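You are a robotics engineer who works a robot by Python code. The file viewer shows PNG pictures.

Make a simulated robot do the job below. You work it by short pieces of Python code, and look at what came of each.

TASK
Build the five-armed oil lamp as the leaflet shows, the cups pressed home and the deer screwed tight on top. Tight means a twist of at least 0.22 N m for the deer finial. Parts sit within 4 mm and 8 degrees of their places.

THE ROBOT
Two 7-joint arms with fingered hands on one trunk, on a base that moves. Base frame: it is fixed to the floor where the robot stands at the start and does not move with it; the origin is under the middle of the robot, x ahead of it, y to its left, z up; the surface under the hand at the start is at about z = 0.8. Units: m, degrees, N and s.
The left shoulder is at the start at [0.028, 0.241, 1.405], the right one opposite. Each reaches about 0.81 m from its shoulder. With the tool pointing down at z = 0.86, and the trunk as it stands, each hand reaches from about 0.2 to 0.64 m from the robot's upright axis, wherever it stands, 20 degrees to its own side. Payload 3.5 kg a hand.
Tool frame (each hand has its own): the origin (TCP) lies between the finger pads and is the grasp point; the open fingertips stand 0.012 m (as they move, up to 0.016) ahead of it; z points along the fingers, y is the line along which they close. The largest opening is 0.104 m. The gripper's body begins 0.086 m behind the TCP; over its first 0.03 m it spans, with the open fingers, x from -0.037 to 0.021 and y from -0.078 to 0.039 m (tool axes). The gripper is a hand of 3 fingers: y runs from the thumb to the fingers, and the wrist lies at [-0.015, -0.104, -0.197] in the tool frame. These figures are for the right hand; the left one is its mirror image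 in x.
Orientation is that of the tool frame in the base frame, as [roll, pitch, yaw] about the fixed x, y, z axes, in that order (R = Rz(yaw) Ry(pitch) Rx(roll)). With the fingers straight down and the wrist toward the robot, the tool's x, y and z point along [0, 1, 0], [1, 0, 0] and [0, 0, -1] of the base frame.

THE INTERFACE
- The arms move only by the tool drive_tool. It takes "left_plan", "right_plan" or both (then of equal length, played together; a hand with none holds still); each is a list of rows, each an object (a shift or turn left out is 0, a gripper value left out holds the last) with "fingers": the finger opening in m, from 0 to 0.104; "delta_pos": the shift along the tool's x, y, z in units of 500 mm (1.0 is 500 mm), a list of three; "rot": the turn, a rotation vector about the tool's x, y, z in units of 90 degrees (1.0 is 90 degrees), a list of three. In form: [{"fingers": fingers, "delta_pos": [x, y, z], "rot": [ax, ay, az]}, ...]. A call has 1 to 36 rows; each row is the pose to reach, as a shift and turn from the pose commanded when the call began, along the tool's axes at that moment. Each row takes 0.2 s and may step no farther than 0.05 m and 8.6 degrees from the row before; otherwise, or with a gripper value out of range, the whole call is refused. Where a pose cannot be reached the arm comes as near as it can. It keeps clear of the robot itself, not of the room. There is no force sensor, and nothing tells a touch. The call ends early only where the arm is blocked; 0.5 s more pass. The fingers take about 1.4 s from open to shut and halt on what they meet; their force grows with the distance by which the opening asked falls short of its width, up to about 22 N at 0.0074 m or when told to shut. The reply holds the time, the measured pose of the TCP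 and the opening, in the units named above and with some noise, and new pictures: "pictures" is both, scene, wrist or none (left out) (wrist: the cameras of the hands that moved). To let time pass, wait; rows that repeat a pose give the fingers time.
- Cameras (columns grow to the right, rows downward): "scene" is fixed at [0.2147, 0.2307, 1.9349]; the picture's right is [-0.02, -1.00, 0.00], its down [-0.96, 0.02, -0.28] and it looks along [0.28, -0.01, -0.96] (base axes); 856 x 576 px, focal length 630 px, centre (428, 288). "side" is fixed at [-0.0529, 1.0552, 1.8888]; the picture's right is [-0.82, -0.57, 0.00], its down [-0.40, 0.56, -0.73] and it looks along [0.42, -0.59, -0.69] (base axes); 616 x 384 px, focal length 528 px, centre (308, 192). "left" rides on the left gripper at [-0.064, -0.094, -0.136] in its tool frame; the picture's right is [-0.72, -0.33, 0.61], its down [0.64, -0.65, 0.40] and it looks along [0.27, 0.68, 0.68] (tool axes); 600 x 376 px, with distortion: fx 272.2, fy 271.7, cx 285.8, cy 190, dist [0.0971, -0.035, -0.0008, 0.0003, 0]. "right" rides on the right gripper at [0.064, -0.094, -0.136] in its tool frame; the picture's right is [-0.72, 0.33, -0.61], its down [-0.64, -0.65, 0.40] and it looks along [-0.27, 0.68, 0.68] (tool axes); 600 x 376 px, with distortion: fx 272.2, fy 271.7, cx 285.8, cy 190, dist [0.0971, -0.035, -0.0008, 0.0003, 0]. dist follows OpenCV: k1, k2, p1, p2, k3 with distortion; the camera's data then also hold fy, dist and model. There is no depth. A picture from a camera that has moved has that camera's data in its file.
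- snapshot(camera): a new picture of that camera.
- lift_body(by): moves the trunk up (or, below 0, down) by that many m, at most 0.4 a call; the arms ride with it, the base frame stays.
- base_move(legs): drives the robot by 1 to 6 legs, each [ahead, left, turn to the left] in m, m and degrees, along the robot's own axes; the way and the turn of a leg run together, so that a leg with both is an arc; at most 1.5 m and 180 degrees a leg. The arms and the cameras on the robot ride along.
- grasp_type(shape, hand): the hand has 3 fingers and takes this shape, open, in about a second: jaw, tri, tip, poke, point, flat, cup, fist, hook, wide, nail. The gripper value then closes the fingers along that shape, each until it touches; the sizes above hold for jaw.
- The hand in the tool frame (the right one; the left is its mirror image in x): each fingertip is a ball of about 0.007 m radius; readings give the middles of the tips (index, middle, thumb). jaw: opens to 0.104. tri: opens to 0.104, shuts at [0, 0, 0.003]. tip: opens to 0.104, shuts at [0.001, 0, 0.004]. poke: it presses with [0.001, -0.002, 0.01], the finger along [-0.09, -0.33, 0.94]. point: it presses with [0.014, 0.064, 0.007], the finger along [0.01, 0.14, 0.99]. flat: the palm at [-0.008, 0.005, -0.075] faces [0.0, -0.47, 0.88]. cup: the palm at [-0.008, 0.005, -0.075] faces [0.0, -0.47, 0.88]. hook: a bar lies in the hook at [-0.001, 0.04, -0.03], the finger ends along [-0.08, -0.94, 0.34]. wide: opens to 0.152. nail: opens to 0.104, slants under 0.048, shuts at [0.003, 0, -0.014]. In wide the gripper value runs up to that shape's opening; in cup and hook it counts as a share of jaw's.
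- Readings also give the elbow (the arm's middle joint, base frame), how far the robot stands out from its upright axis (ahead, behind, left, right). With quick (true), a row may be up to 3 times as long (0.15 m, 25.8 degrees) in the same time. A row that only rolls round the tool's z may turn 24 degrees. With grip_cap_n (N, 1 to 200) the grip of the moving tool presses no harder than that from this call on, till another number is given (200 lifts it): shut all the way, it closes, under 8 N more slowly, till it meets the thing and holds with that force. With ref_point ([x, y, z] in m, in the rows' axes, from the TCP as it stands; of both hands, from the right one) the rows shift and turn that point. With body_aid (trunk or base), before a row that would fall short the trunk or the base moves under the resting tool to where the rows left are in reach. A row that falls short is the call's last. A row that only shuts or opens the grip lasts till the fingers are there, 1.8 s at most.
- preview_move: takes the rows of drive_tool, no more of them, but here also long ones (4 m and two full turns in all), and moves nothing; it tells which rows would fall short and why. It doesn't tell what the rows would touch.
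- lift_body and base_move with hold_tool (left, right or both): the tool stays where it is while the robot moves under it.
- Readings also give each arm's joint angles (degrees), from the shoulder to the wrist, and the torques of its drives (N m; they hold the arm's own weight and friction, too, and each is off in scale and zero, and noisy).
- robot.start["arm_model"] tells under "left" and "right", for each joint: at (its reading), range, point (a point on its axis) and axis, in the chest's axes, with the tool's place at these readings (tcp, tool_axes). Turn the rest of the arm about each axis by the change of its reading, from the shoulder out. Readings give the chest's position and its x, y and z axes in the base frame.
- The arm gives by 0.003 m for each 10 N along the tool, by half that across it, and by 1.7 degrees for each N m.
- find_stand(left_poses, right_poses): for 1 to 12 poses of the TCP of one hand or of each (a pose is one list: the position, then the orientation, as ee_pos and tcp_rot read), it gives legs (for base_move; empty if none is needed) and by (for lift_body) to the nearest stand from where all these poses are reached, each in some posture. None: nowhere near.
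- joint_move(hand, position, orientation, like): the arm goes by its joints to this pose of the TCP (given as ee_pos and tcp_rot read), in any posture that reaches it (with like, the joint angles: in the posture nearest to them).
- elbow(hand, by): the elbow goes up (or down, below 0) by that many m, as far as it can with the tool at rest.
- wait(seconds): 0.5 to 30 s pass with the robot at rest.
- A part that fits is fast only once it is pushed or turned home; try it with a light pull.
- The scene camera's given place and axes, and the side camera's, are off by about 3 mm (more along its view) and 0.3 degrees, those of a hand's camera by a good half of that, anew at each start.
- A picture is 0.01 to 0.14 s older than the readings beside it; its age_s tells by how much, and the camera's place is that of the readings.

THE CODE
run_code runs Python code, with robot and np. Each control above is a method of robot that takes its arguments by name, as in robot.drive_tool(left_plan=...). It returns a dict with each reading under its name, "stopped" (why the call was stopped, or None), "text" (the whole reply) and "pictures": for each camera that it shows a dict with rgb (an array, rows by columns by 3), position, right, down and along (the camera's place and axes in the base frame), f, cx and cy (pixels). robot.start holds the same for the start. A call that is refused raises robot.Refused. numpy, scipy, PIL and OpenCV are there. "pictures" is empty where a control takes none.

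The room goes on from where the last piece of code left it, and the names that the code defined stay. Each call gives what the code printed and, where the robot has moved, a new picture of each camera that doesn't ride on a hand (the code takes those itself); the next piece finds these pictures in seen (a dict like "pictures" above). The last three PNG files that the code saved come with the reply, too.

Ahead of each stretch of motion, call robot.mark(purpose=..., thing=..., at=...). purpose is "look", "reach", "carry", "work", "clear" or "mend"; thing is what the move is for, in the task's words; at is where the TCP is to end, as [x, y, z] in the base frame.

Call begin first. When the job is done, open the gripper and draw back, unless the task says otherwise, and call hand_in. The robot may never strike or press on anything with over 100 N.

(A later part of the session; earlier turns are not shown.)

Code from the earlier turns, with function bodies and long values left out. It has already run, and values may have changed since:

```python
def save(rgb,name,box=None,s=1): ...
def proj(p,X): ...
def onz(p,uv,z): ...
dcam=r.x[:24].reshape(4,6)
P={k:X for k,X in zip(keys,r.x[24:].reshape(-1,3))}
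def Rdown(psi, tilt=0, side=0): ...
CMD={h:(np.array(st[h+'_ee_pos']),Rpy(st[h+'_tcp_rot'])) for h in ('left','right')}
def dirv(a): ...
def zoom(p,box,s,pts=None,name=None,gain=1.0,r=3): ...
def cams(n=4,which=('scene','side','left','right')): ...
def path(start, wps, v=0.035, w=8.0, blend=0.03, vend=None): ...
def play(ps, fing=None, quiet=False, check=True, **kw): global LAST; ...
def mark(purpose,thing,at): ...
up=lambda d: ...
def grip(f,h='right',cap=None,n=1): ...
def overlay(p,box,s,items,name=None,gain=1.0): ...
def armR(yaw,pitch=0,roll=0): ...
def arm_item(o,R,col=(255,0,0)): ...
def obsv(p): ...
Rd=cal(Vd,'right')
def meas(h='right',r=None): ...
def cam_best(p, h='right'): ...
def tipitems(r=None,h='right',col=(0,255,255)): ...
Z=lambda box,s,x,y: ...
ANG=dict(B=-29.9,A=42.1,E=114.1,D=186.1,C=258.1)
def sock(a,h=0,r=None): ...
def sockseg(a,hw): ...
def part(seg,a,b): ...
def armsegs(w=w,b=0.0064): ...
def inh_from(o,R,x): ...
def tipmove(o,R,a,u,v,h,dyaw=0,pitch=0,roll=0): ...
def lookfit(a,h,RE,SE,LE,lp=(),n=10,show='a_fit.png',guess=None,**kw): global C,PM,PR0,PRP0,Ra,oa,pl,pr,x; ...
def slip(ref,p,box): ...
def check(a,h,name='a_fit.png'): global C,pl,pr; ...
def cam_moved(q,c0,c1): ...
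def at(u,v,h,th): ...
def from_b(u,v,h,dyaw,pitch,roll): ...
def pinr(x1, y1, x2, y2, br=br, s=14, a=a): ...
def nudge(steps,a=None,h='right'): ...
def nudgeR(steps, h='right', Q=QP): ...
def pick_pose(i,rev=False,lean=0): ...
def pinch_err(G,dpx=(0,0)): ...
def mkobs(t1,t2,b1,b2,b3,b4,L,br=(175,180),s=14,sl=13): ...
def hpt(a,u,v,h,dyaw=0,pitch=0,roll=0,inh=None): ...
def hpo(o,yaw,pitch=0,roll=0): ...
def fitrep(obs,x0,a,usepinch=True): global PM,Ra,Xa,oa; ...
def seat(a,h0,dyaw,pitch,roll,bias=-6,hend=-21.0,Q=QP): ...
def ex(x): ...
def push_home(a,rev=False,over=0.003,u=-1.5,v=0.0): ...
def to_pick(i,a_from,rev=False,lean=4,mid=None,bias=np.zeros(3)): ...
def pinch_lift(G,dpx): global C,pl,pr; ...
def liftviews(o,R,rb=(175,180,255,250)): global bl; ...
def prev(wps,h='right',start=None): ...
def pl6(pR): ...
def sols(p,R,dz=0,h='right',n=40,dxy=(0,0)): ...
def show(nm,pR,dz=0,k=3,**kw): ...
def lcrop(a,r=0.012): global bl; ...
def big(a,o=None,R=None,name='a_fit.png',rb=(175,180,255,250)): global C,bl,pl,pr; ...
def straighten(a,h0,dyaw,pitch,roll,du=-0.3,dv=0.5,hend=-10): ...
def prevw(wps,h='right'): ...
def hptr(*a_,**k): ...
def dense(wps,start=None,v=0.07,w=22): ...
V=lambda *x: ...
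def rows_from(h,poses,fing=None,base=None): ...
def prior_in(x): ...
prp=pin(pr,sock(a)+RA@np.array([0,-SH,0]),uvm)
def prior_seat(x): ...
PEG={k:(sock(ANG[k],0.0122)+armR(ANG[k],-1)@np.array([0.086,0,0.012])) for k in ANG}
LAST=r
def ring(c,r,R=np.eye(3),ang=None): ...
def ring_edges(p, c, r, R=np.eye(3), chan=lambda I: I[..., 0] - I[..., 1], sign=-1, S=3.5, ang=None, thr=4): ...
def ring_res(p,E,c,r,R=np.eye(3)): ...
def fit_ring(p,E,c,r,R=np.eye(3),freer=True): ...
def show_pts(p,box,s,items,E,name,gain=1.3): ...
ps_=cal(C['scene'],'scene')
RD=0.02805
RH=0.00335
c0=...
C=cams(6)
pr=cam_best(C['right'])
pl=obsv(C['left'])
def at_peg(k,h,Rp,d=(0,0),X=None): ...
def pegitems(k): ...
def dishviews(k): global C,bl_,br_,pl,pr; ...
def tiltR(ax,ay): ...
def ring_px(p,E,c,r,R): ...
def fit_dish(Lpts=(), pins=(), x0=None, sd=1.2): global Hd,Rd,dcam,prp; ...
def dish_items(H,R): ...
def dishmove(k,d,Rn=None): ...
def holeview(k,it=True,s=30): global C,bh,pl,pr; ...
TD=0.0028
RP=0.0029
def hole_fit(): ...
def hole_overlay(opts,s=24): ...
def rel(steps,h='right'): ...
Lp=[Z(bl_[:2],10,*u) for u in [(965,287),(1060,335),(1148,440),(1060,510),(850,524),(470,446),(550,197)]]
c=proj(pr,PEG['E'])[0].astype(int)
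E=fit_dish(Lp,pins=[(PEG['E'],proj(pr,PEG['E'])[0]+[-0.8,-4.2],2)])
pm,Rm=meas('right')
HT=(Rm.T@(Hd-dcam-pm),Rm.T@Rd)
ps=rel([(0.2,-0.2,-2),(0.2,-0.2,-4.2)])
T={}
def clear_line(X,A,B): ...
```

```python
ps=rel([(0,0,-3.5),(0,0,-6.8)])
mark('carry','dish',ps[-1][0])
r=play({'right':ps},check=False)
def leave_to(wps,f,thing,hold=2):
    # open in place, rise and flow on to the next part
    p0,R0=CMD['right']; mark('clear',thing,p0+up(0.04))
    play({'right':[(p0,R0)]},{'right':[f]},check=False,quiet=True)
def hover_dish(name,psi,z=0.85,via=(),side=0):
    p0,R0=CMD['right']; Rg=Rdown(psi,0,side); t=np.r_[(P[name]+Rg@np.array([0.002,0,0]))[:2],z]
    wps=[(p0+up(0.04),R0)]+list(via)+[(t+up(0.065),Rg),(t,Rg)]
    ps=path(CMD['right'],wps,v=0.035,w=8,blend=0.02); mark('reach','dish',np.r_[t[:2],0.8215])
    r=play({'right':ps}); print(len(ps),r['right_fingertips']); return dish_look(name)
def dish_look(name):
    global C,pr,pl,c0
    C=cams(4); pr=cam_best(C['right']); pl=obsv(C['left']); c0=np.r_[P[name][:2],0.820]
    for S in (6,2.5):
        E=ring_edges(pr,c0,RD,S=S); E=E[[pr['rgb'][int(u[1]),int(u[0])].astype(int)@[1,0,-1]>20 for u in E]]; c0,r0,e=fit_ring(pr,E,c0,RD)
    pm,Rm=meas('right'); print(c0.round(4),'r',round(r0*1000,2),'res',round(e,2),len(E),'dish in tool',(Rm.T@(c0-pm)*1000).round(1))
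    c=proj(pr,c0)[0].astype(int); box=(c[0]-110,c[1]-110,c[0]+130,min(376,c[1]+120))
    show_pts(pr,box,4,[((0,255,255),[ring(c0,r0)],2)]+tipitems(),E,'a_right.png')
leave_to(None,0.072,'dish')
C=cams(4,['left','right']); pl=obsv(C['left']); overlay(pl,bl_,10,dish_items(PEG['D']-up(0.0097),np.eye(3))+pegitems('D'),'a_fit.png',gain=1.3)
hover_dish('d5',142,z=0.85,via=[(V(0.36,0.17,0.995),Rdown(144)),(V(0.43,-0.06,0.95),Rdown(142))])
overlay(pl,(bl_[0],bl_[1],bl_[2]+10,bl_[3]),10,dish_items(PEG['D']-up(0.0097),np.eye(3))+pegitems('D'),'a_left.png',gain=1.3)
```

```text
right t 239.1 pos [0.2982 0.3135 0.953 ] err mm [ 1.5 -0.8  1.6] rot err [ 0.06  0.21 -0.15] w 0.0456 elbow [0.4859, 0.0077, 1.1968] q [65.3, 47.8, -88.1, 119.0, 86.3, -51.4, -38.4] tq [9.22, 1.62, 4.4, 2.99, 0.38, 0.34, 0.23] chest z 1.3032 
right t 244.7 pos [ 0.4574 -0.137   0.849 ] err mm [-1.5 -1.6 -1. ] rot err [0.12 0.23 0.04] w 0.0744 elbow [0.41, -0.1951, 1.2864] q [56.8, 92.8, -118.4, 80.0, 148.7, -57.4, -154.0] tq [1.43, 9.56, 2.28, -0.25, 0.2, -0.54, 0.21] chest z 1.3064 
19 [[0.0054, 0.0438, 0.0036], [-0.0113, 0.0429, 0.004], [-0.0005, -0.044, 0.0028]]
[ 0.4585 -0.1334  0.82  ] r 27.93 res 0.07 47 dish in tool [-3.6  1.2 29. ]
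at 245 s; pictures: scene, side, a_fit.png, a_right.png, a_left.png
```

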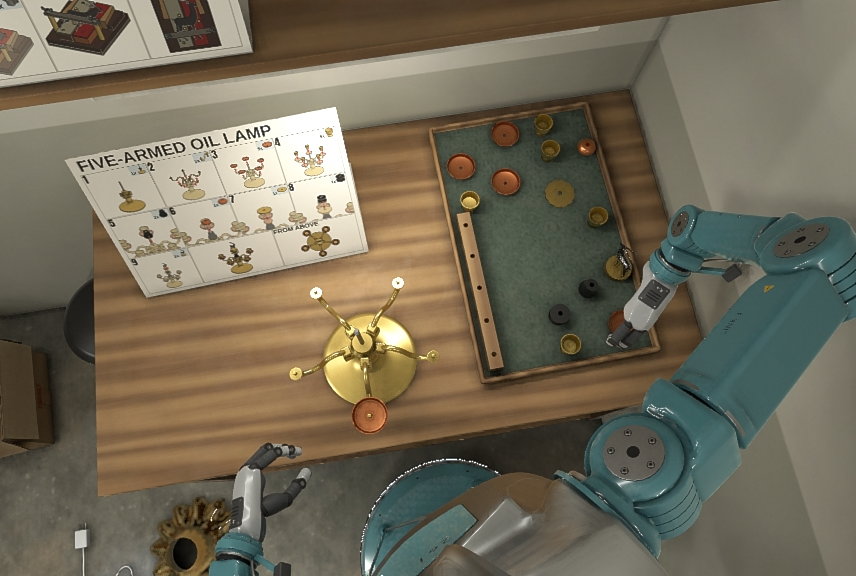

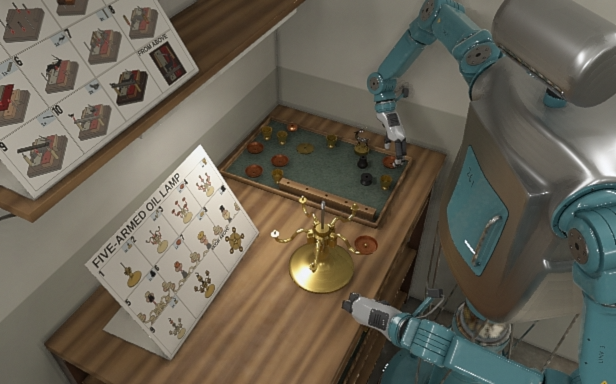

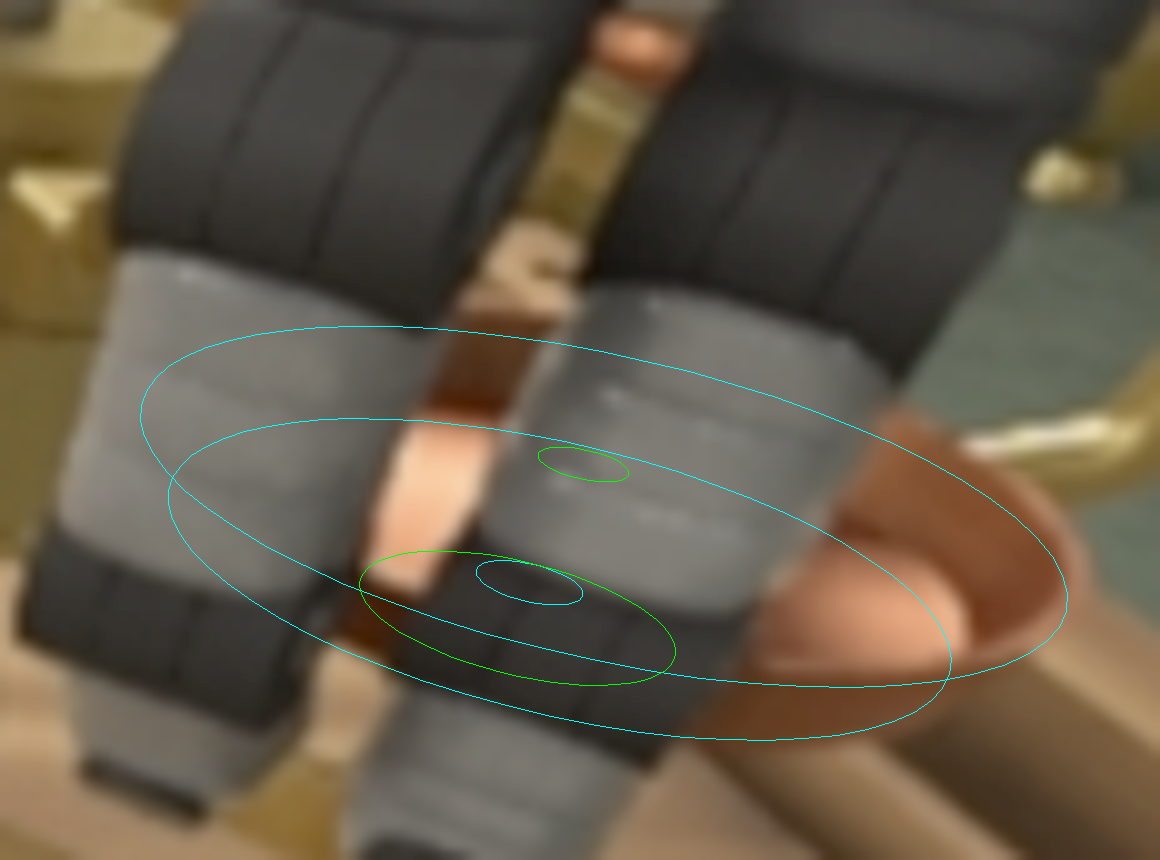

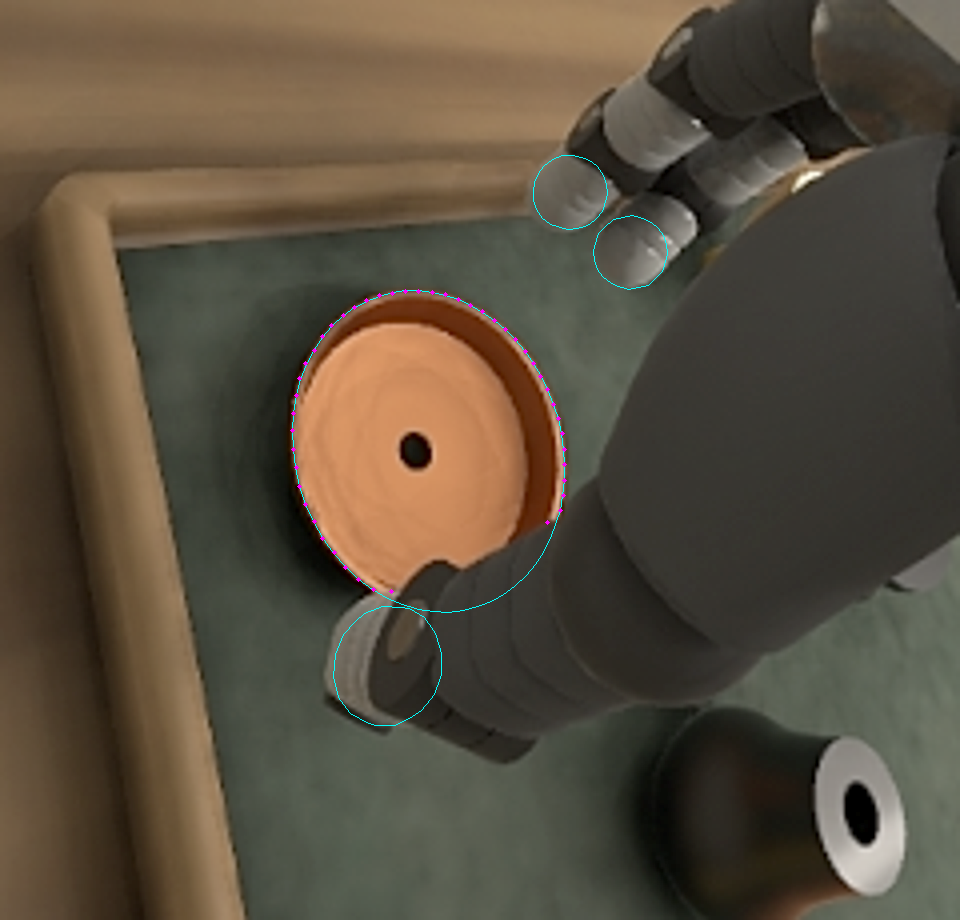

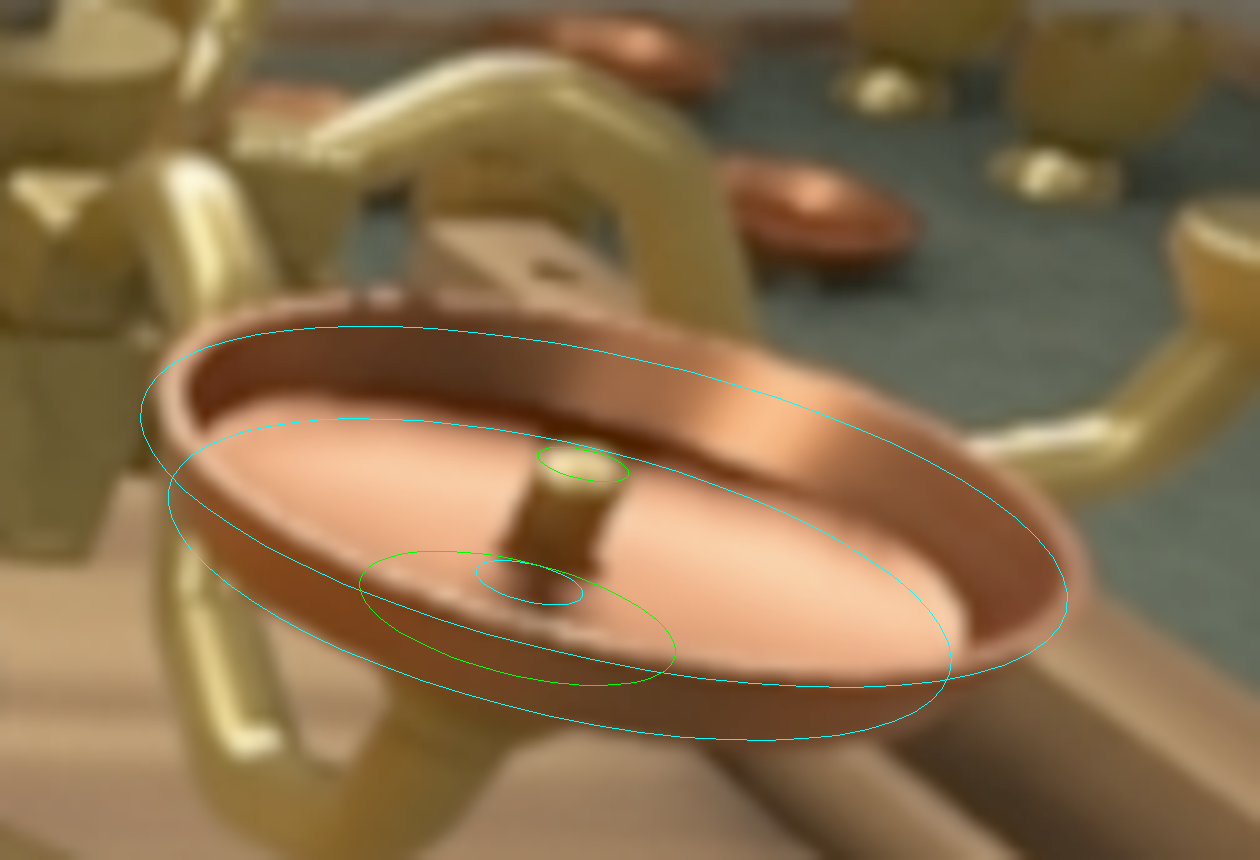

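```python
def grab_dish(zc=0.8222):
    global HT
    p0,R0=CMD['right']; pm,Rm=meas('right'); d=(c0-pm)+R0@np.array([0.0015,0,0]); p1=np.r_[(p0+d)[:2],zc-(pm[2]-p0[2])*0.7]
    mark('reach','dish',p1)
    ps=[(np.r_[(p0+0.7*d)[:2],p1[2]+0.017],R0),(p1+up(0.006),R0),(p1,R0)]
    play({'right':ps},{'right':[0.072,0.069,0.065]},check=False)
    r=grip(0.045,cap=8); t=np.array(r['right_fingertips']); assert t[0,1]-t[2,1]>0.057
    HT=(np.array([-0.0018,0.0008,0.0097]),np.diag([1,-1,-1.]))
def carry_dish(k,psi,via,h=9.0):
    p0,R0=CMD['right']; Rp=Rdown(psi)
    wps=[(p0+up(0.045),R0)]+list(via)+[at_peg(k,h+24,Rp,X=HT[0]),at_peg(k,h,Rp,X=HT[0])]
    ps=path(CMD['right'],wps,v=0.035,w=8,blend=0.018)
    if ps[-2][0][2]-ps[-1][0][2]>0.008: ps=ps[:-1]+[at_peg(k,h+3,Rp,X=HT[0]),ps[-1]]
    if ps[0][0][2]-p0[2]>0.008: ps=[(p0+up(0.005),R0)]+ps
    mark('carry','dish',ps[-1][0]); r=play({'right':ps}); print(len(ps),r['right_fingertips'])
    dishviews(k)
def dishviews(k):
    global C,pr,pl,br_,bl_,sl_
    C=cams(8); pr=cam_best(C['right']); pl=obsv(C['left']); pm,Rm=meas('right'); H=pm+Rm@HT[0]
    it=dish_items(H,Rm@HT[1])+pegitems(k)
    c=proj(pr,H)[0].astype(int); br_=(c[0]-70,c[1]-65,c[0]+70,c[1]+65)
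    L=[((255,0,0),[X for j in ANG for X in [ring(PEG[j],RP),ring(PEG[j]-up(0.0125),0.01)]]+[ring(P['foot'],0.0163),ring(P['rod'],0.0035)],12)]
    overlay(pr,(0,0,600,376),3,it+L,'a_right.png',gain=1.2)
    c=proj(pl,PEG[k])[0].astype(int); W=int(0.045*272/((PEG[k]-pl['position'])@pl['along'])*1.1); bl_=(c[0]-W,c[1]-int(W*.8),c[0]+W,c[1]+int(W*.6)); sl_=int(600/W); overlay(pl,bl_,sl_,pegitems(k),'a_left.png',gain=1.3); print(np.array(bl_),sl_)
grab_dish()
carry_dish('C',142,[(V(0.44,-0.05,0.94),Rdown(142)),(V(0.40,0.13,1.0),Rdown(142))])
```

```text
right t 245.8 pos [ 0.4586 -0.134   0.8227] err mm [-0.5 -1.  -0.2] rot err [0.11 0.2  0.1 ] w 0.0646 elbow [0.4222, -0.182, 1.2694] q [53.9, 87.2, -120.5, 75.0, 155.1, -55.5, -158.8] tq [2.46, 9.95, 1.86, -0.42, 0.17, -0.55, 0.22] chest z 1.3064 
right t 247.0 pos [ 0.4584 -0.1341  0.8227] err mm [-0.7 -1.1 -0.2] rot err [0.07 0.14 0.04] w 0.048 elbow [0.4222, -0.182, 1.2694] q [53.9, 87.3, -120.5, 75.1, 155.0, -55.4, -158.7] tq [2.14, 9.19, 1.72, -0.59, 0.27, -0.68, 0.17] chest z 1.3064 
tips [[0.0059, 0.0308, 0.0045], [-0.0104, 0.0301, 0.0042], [-0.0002, -0.0334, 0.0027]]
right t 250.7 pos [0.3912 0.2139 0.9741] err mm [1.4 0.8 0.5] rot err [0.06 0.2  0.03] w 0.0472 elbow [0.4737, -0.1064, 1.2511] q [67.3, 71.8, -86.8, 120.3, 105.5, -54.1, -63.5] tq [7.25, 2.99, 4.55, 2.12, 0.47, 0.34, 0.23] chest z 1.3037 
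17 [[0.0072, 0.0305, 0.0044], [-0.0112, 0.0288, 0.0049], [-0.0002, -0.0334, 0.0027]]
[495  85 595 155] 12
at 251 s; pictures: scene, side, a_right.png, a_left.png
```

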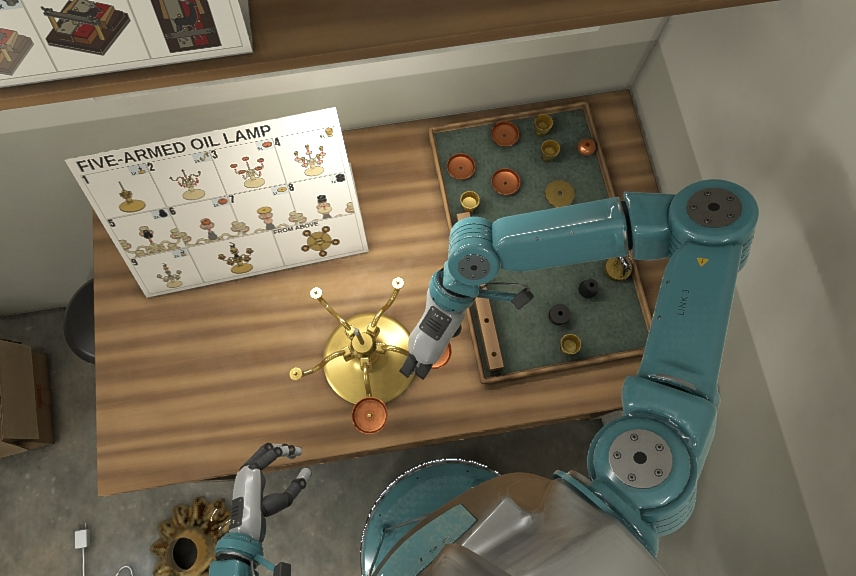

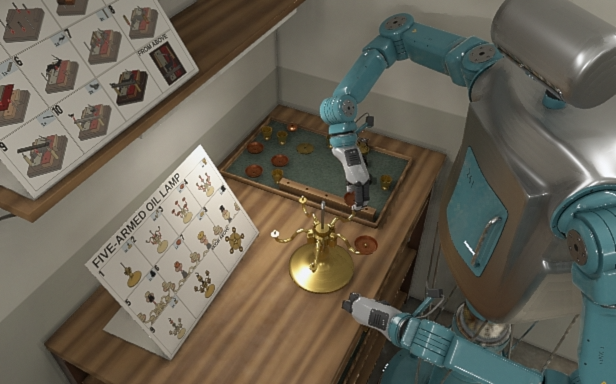

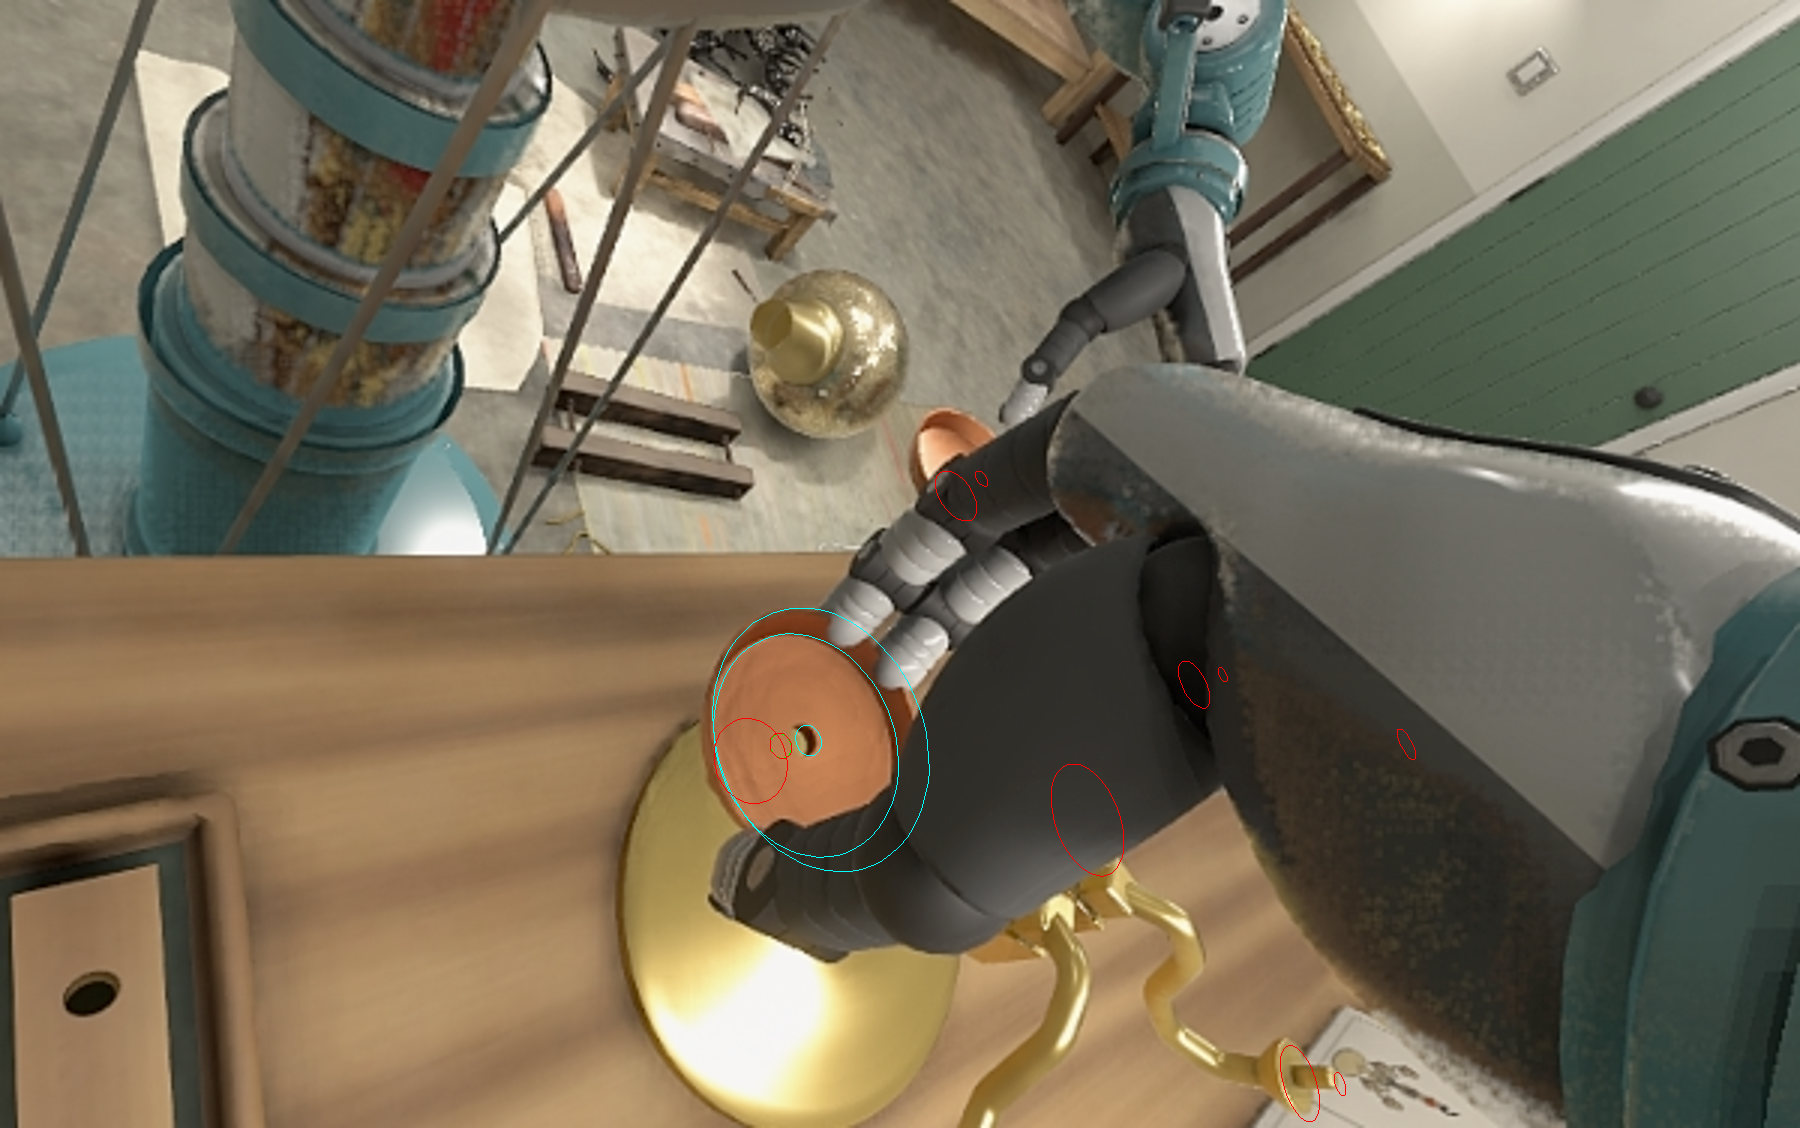

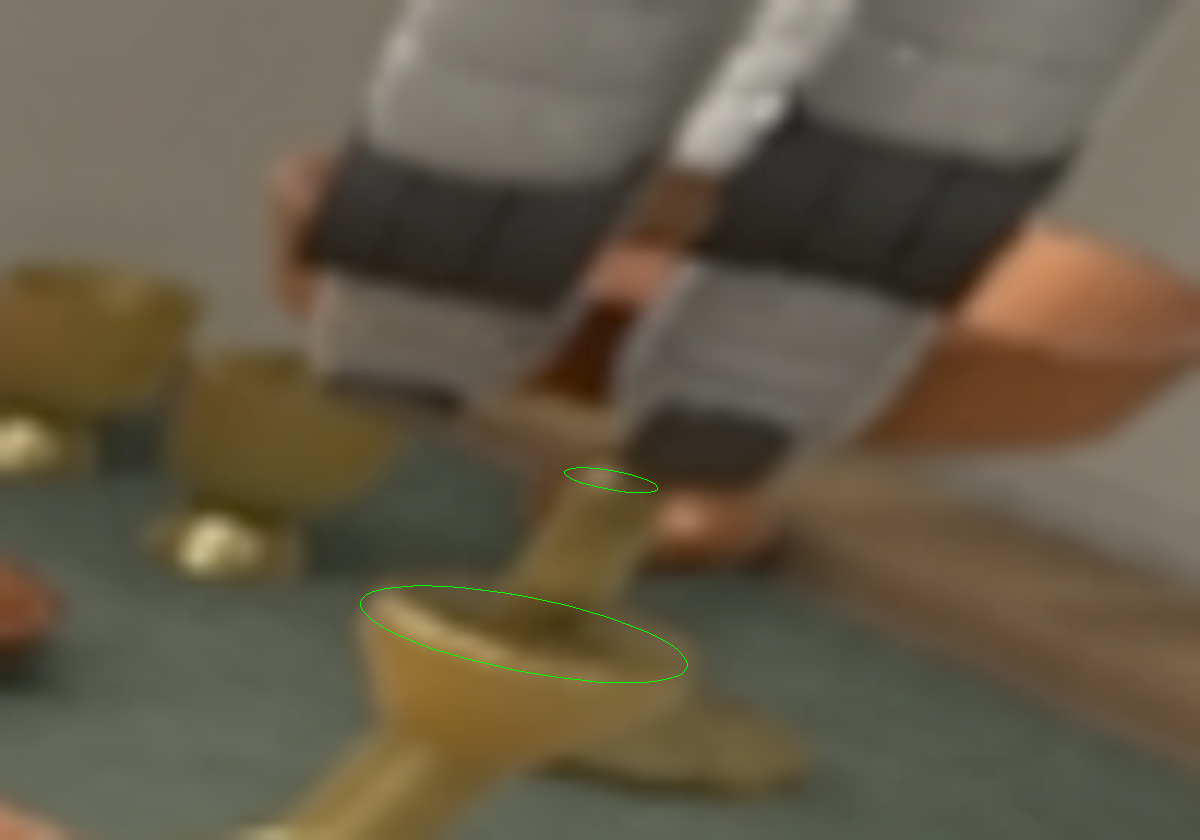

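```python
Lp=[Z(bl_[:2],sl_,*u) for u in [(275,182),(302,153),(1040,229),(1130,256),(1190,343),(1060,350),(950,336),(690,170),(620,301)]]
E=fit_dish(Lp,pins=[(PEG['A'],np.array([1334,1077])/3,1.5),(PEG['A']-up(0.0125),np.array([1293,1077])/3,1.5)])
print('hole - peg',((Hd-PEG['C'])*1000).round(1),'tilt',np.degrees(Rd[:2,2]).round(1))
A=show_pts(prp,(200,180,460,376),4,dish_items(Hd,Rd)+pegitems('C')+[arm_item(sock(ANG[j],0.0122),armR(ANG[j],-1)) for j in 'AB'],E,None); B=overlay(pl,(495,85,600,155),11.2,dish_items(Hd,Rd)+pegitems('C'),gain=1.3)
save(np.hstack([A,B[:784]]),'a_fit.png')
```

```text
cam offset [ 1.  -1.4  3. ] hole in tool [-1.7  1.5 12.2] normal in tool [-0.4 -0.6] rms 0.66
hole - peg [ 1.8 -0.2  9.9] tilt [ 1.  -0.1]
at 251 s; pictures: none, as the robot has not moved
```

```python
print(None if A is None else A.shape,B.shape); save(np.hstack([A,B[:784]]),'b_fit.png')
```

```text
(784, 1040, 3) (784, 1176, 3)
at 251 s; pictures: none, as the robot has not moved
```

```python
import os; print(os.getcwd(),[(f,os.path.getsize(f)) for f in os.listdir('.') if f.endswith('png')][:20])
save(A,'a_right.png'); save(B,'a_left.png')
```

```text
/workdir/runs/start0 [('a_right2.png', 357309), ('b_fit.png', 809182), ('r.png', 889625), ('a_fit.png', 809182), ('a.png', 402842), ('c.png', 448047), ('a_right.png', 1517730), ('l.png', 781756), ('a_scene.png', 809945), ('a_left2.png', 195563), ('a_fix.png', 318398), ('a_side.png', 489215), ('b.png', 404586), ('a_left.png', 330094)]
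at 251 s; pictures: a_right.png, a_left.png
```

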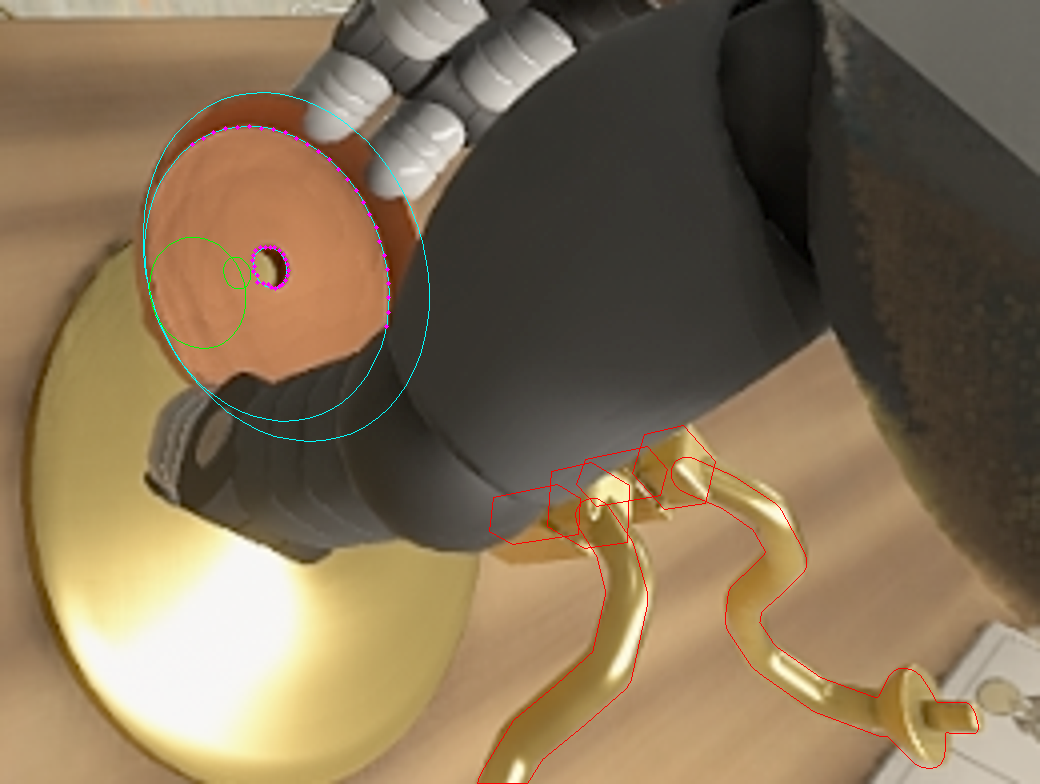

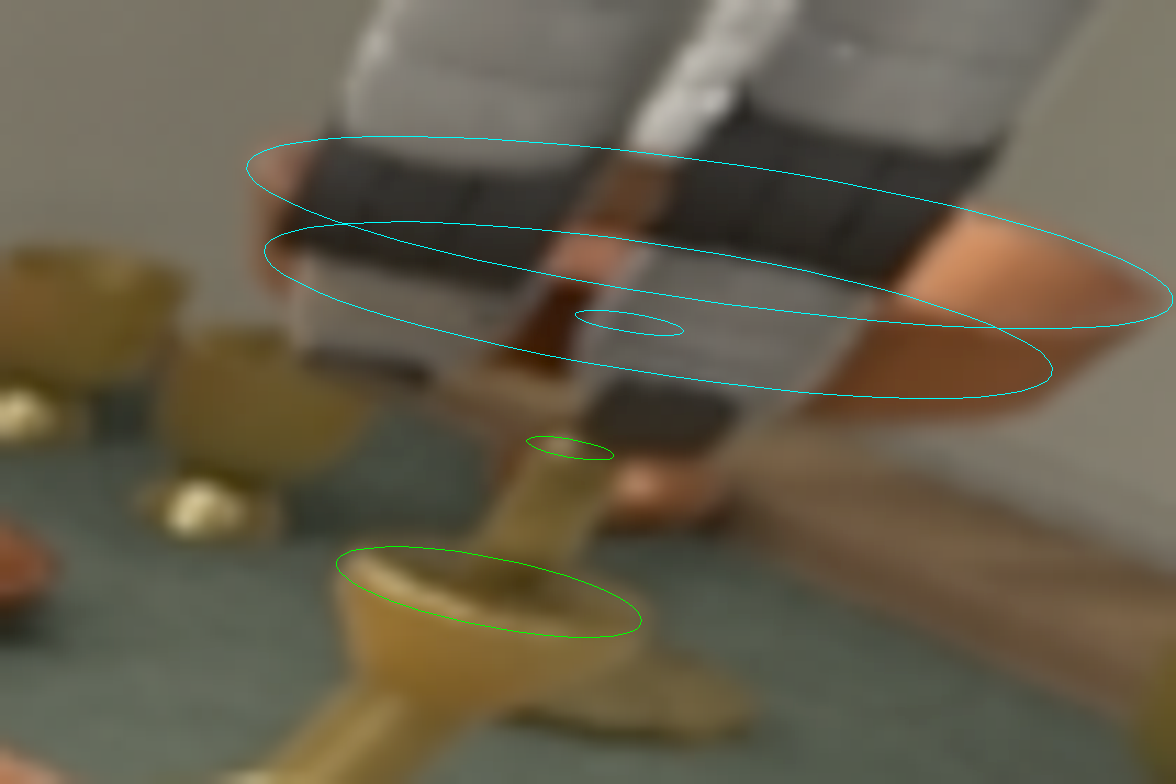

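```python
def holeview(k,s=26,dz=3.8):
    global C,pr,pl,bh
    C=cams(8); pr=cam_best(C['right']); pl=obsv(C['left']); H,R=hole_fit(); pm,Rm=meas('right')
    print('hole moved in hand, px',(proj(pr,H)[0]-proj(pr,pm+Rm@HT[0])[0]).round(1))
    c=np.round(proj(pr,H)[0]).astype(int); bh=(c[0]-10,c[1]-10,c[0]+10,c[1]+10)
    A=zoom(pr,bh,s,gain=1.5); A2=overlay(pr,bh,s,[((0,255,255),[ring(H,RH,R),ring(H-R[:,2]*TD,RH,R)],2),((0,255,0),[ring(H-up(dz/1000),RP)],1)],gain=1.5)
    B=zoom(pr,(c[0]-65,c[1]-60,c[0]+65,c[1]+70),4,gain=1.2); save(np.hstack([A,A2,B]),'a_right.png')
    u0=proj(pr,H)[0]; print('px per mm x,y,z',[((proj(pr,H+e/1000)[0]-u0)).round(2).tolist() for e in np.eye(3)])
    overlay(pl,bl_,sl_,pegitems(k),'a_left.png',gain=1.3)
pm,Rm=meas('right'); HT=(Rm.T@(Hd-dcam-pm),Rm.T@Rd)
ps=[dishmove('C',(-0.2,-0.4,7)),dishmove('C',(-0.2,-0.4,4.0))]
mark('carry','dish',ps[-1][0])
r=play({'right':ps},check=False); holeview('C')
```

```text
right t 251.4 pos [0.389  0.2125 0.9686] err mm [ 1.2 -0.4  0.9] rot err [0.08 0.16 0.04] w 0.0471 elbow [0.4734, -0.1046, 1.2462] q [66.4, 71.7, -87.2, 120.2, 104.9, -53.2, -63.9] tq [7.08, 3.97, 4.37, 1.93, 0.4, 0.11, 0.17] chest z 1.3037 
hole moved in hand, px [ 0.5 -0.5]
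px per mm x,y,z [[0.24, 1.49], [1.21, -0.04], [0.86, -0.41]]
at 251 s; pictures: scene, side, a_right.png, a_left.png
```

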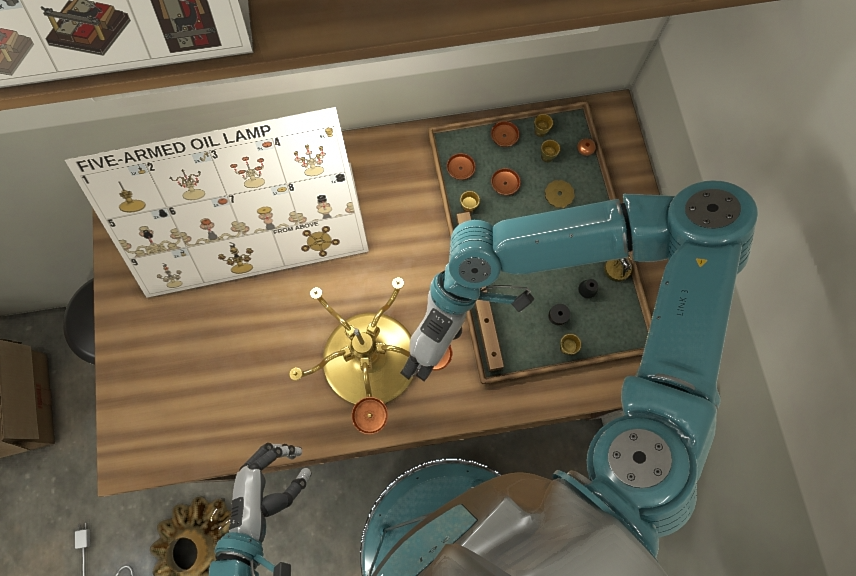

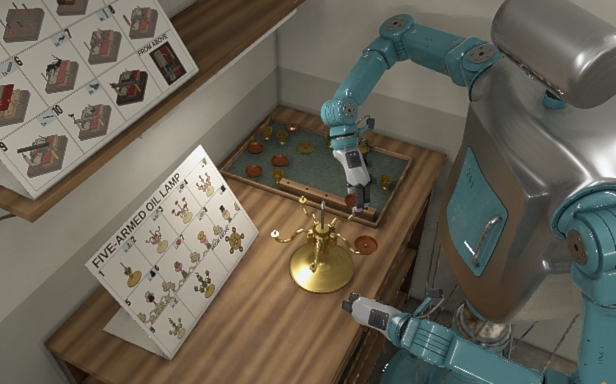

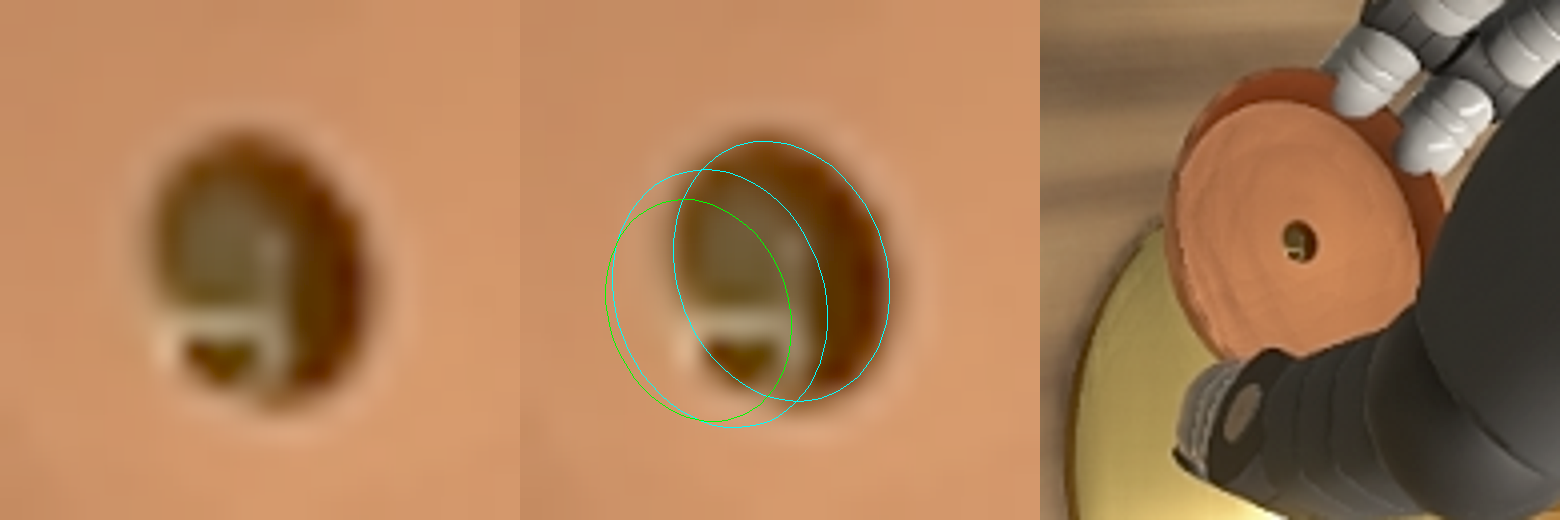

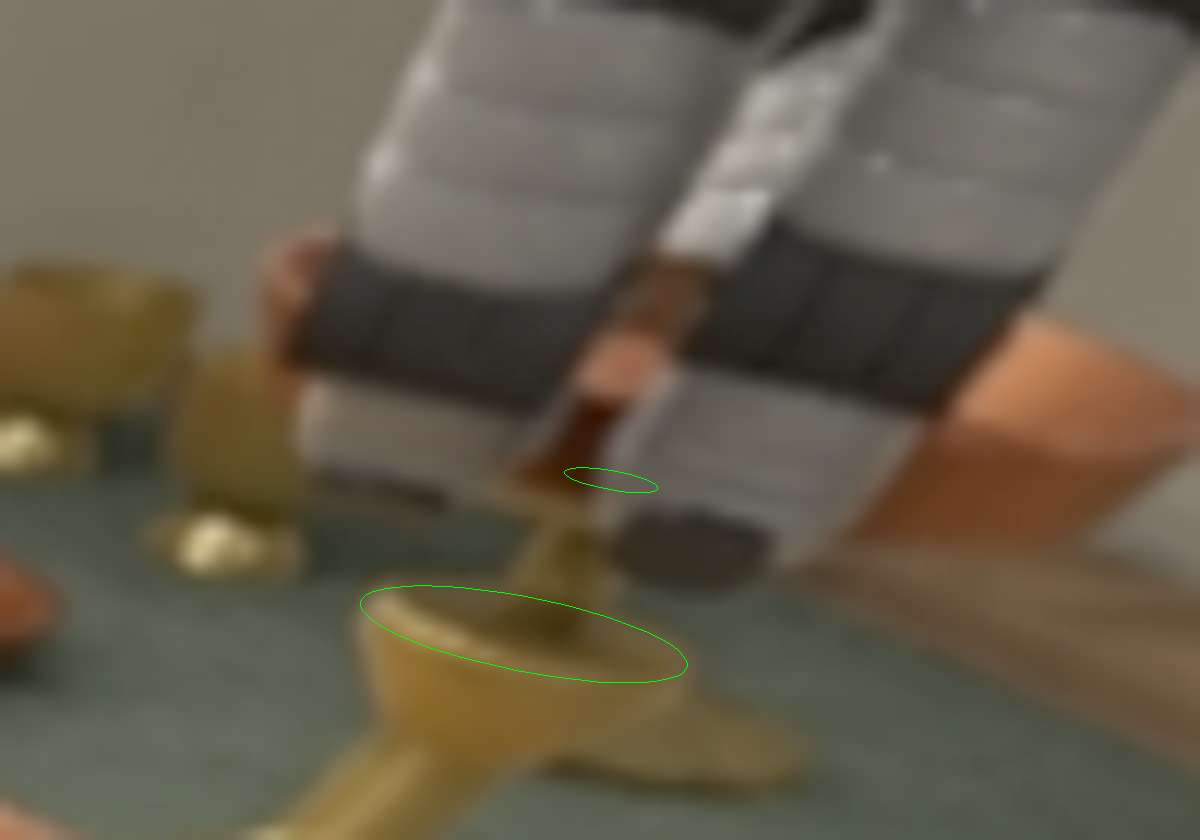

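```python
ps=rel([(-1.2,0.4,-0.3),(-1.3,0.4,-2.2),(-1.3,0.4,-4.4)])
r=play({'right':ps},check=False); holeview('C',dz=-1)
```

```text
right t 252.5 pos [0.3867 0.2121 0.9634] err mm [ 0.2 -1.2  0.1] rot err [0.08 0.19 0.04] w 0.0467 elbow [0.471, -0.1039, 1.2447] q [65.7, 71.4, -87.4, 120.1, 104.2, -52.5, -63.9] tq [6.82, 4.87, 4.27, 2.26, 0.49, 0.0, 0.19] chest z 1.3037 
hole moved in hand, px [ 1.3 -0.2]
px per mm x,y,z [[0.24, 1.49], [1.21, -0.04], [0.86, -0.41]]
at 253 s; pictures: scene, side, a_right.png, a_left.png
```

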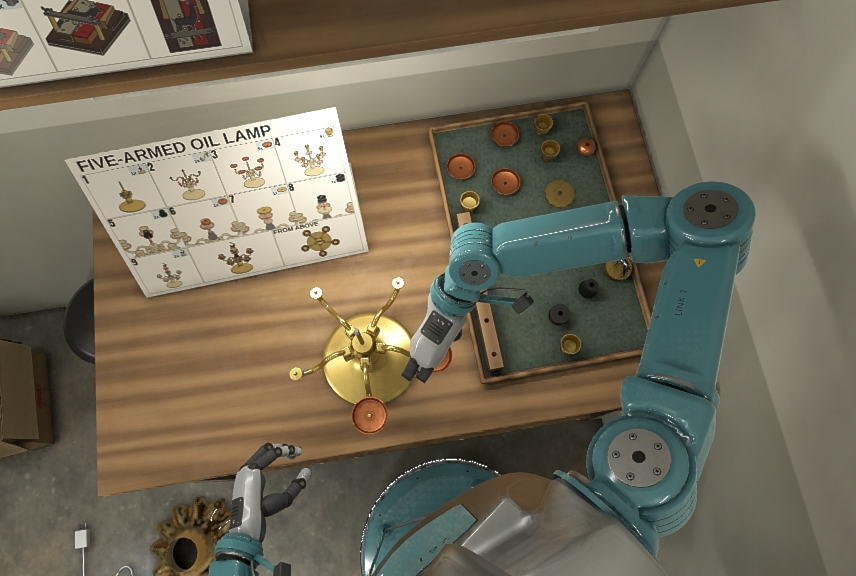

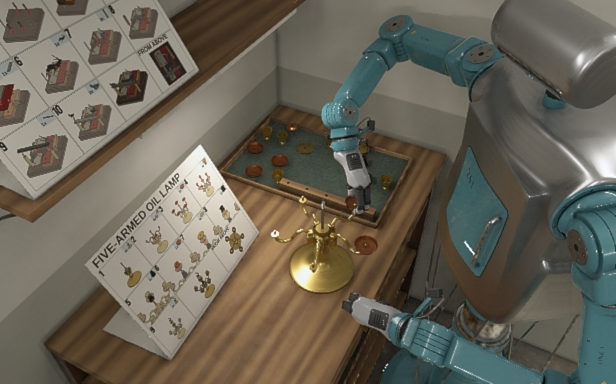

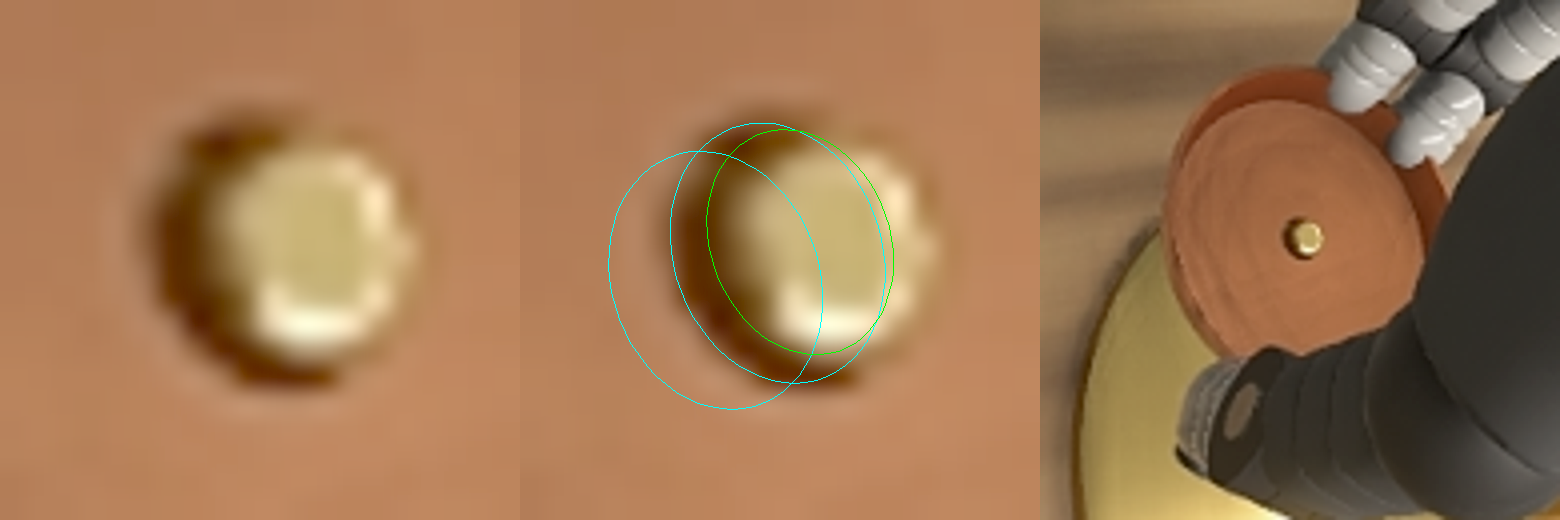

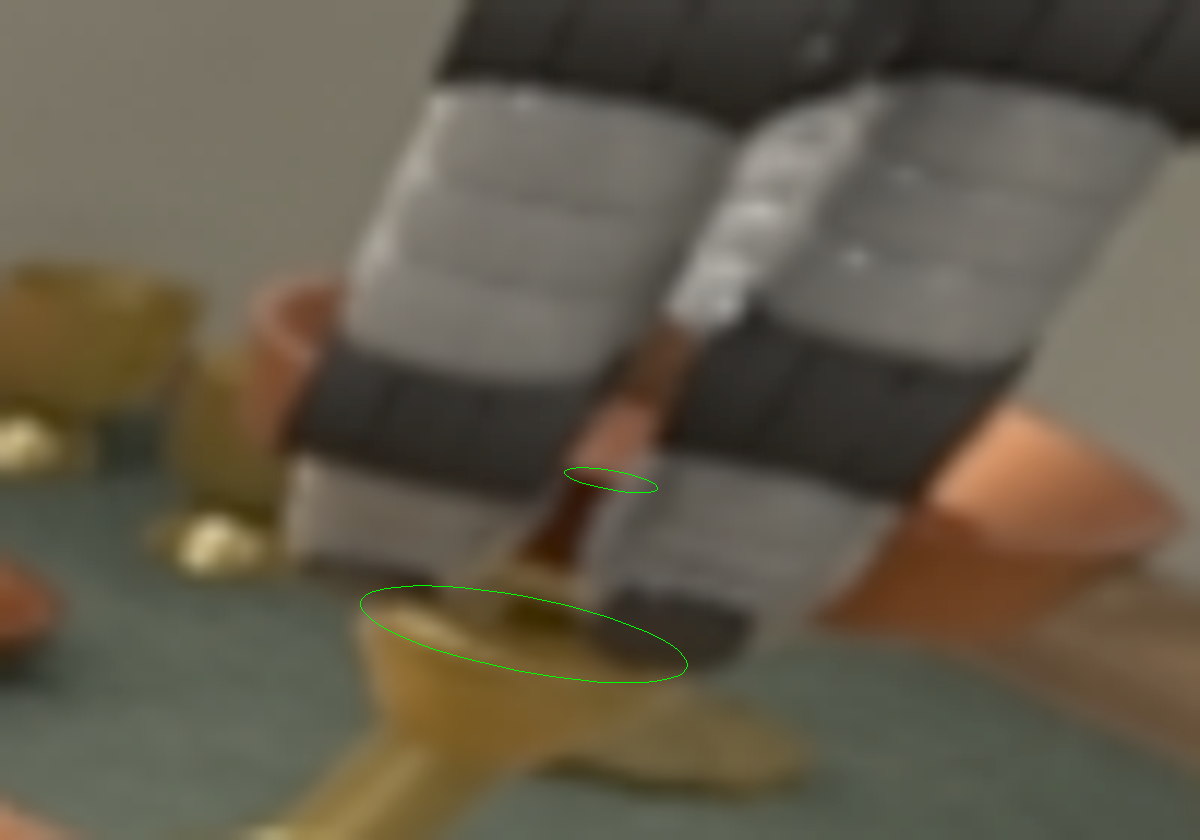

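```python
ps=rel([(0.3,0.3,-3.2),(0.3,0.3,-6.0)])
mark('carry','dish',ps[-1][0])
r=play({'right':ps},check=False)
leave_to(None,0.072,'dish')
hover_dish('d3',35,z=0.85,via=[(V(0.47,0.16,1.0),Rdown(115)),(V(0.64,0.08,0.96),Rdown(62))])
overlay(pl,(bl_[0]-5,bl_[1],600,bl_[3]+5),10,dish_items(PEG['C']-up(0.0083),np.eye(3))+pegitems('C'),'a_left.png',gain=1.3)
```

```text
right t 253.3 pos [0.3875 0.2121 0.9572] err mm [ 0.7 -1.5 -0.1] rot err [ 0.18  0.22 -0.01] w 0.0471 elbow [0.4746, -0.1056, 1.2416] q [65.0, 71.1, -87.7, 119.5, 103.9, -51.9, -64.4] tq [6.39, 4.07, 3.79, 1.91, 0.38, -0.26, 0.2] chest z 1.3037 
right t 258.8 pos [0.7489 0.0631 0.8528] err mm [-0.3 -1.5  2.8] rot err [ 0.27 -0.02 -0.2 ] w 0.071 elbow [0.4679, -0.1023, 1.2132] q [53.7, 67.8, -87.4, 58.2, 105.8, -16.2, -12.2] tq [8.87, 9.29, 3.66, -0.07, 0.13, 0.74, 0.22] chest z 1.304 
18 [[0.006, 0.0428, 0.0043], [-0.011, 0.0431, 0.0035], [-0.0002, -0.0447, 0.003]]
[0.7497 0.0642 0.82  ] r 27.96 res 0.07 52 dish in tool [ 0.3  1.2 32.8]
at 259 s; pictures: scene, side, a_right.png, a_left.png
```

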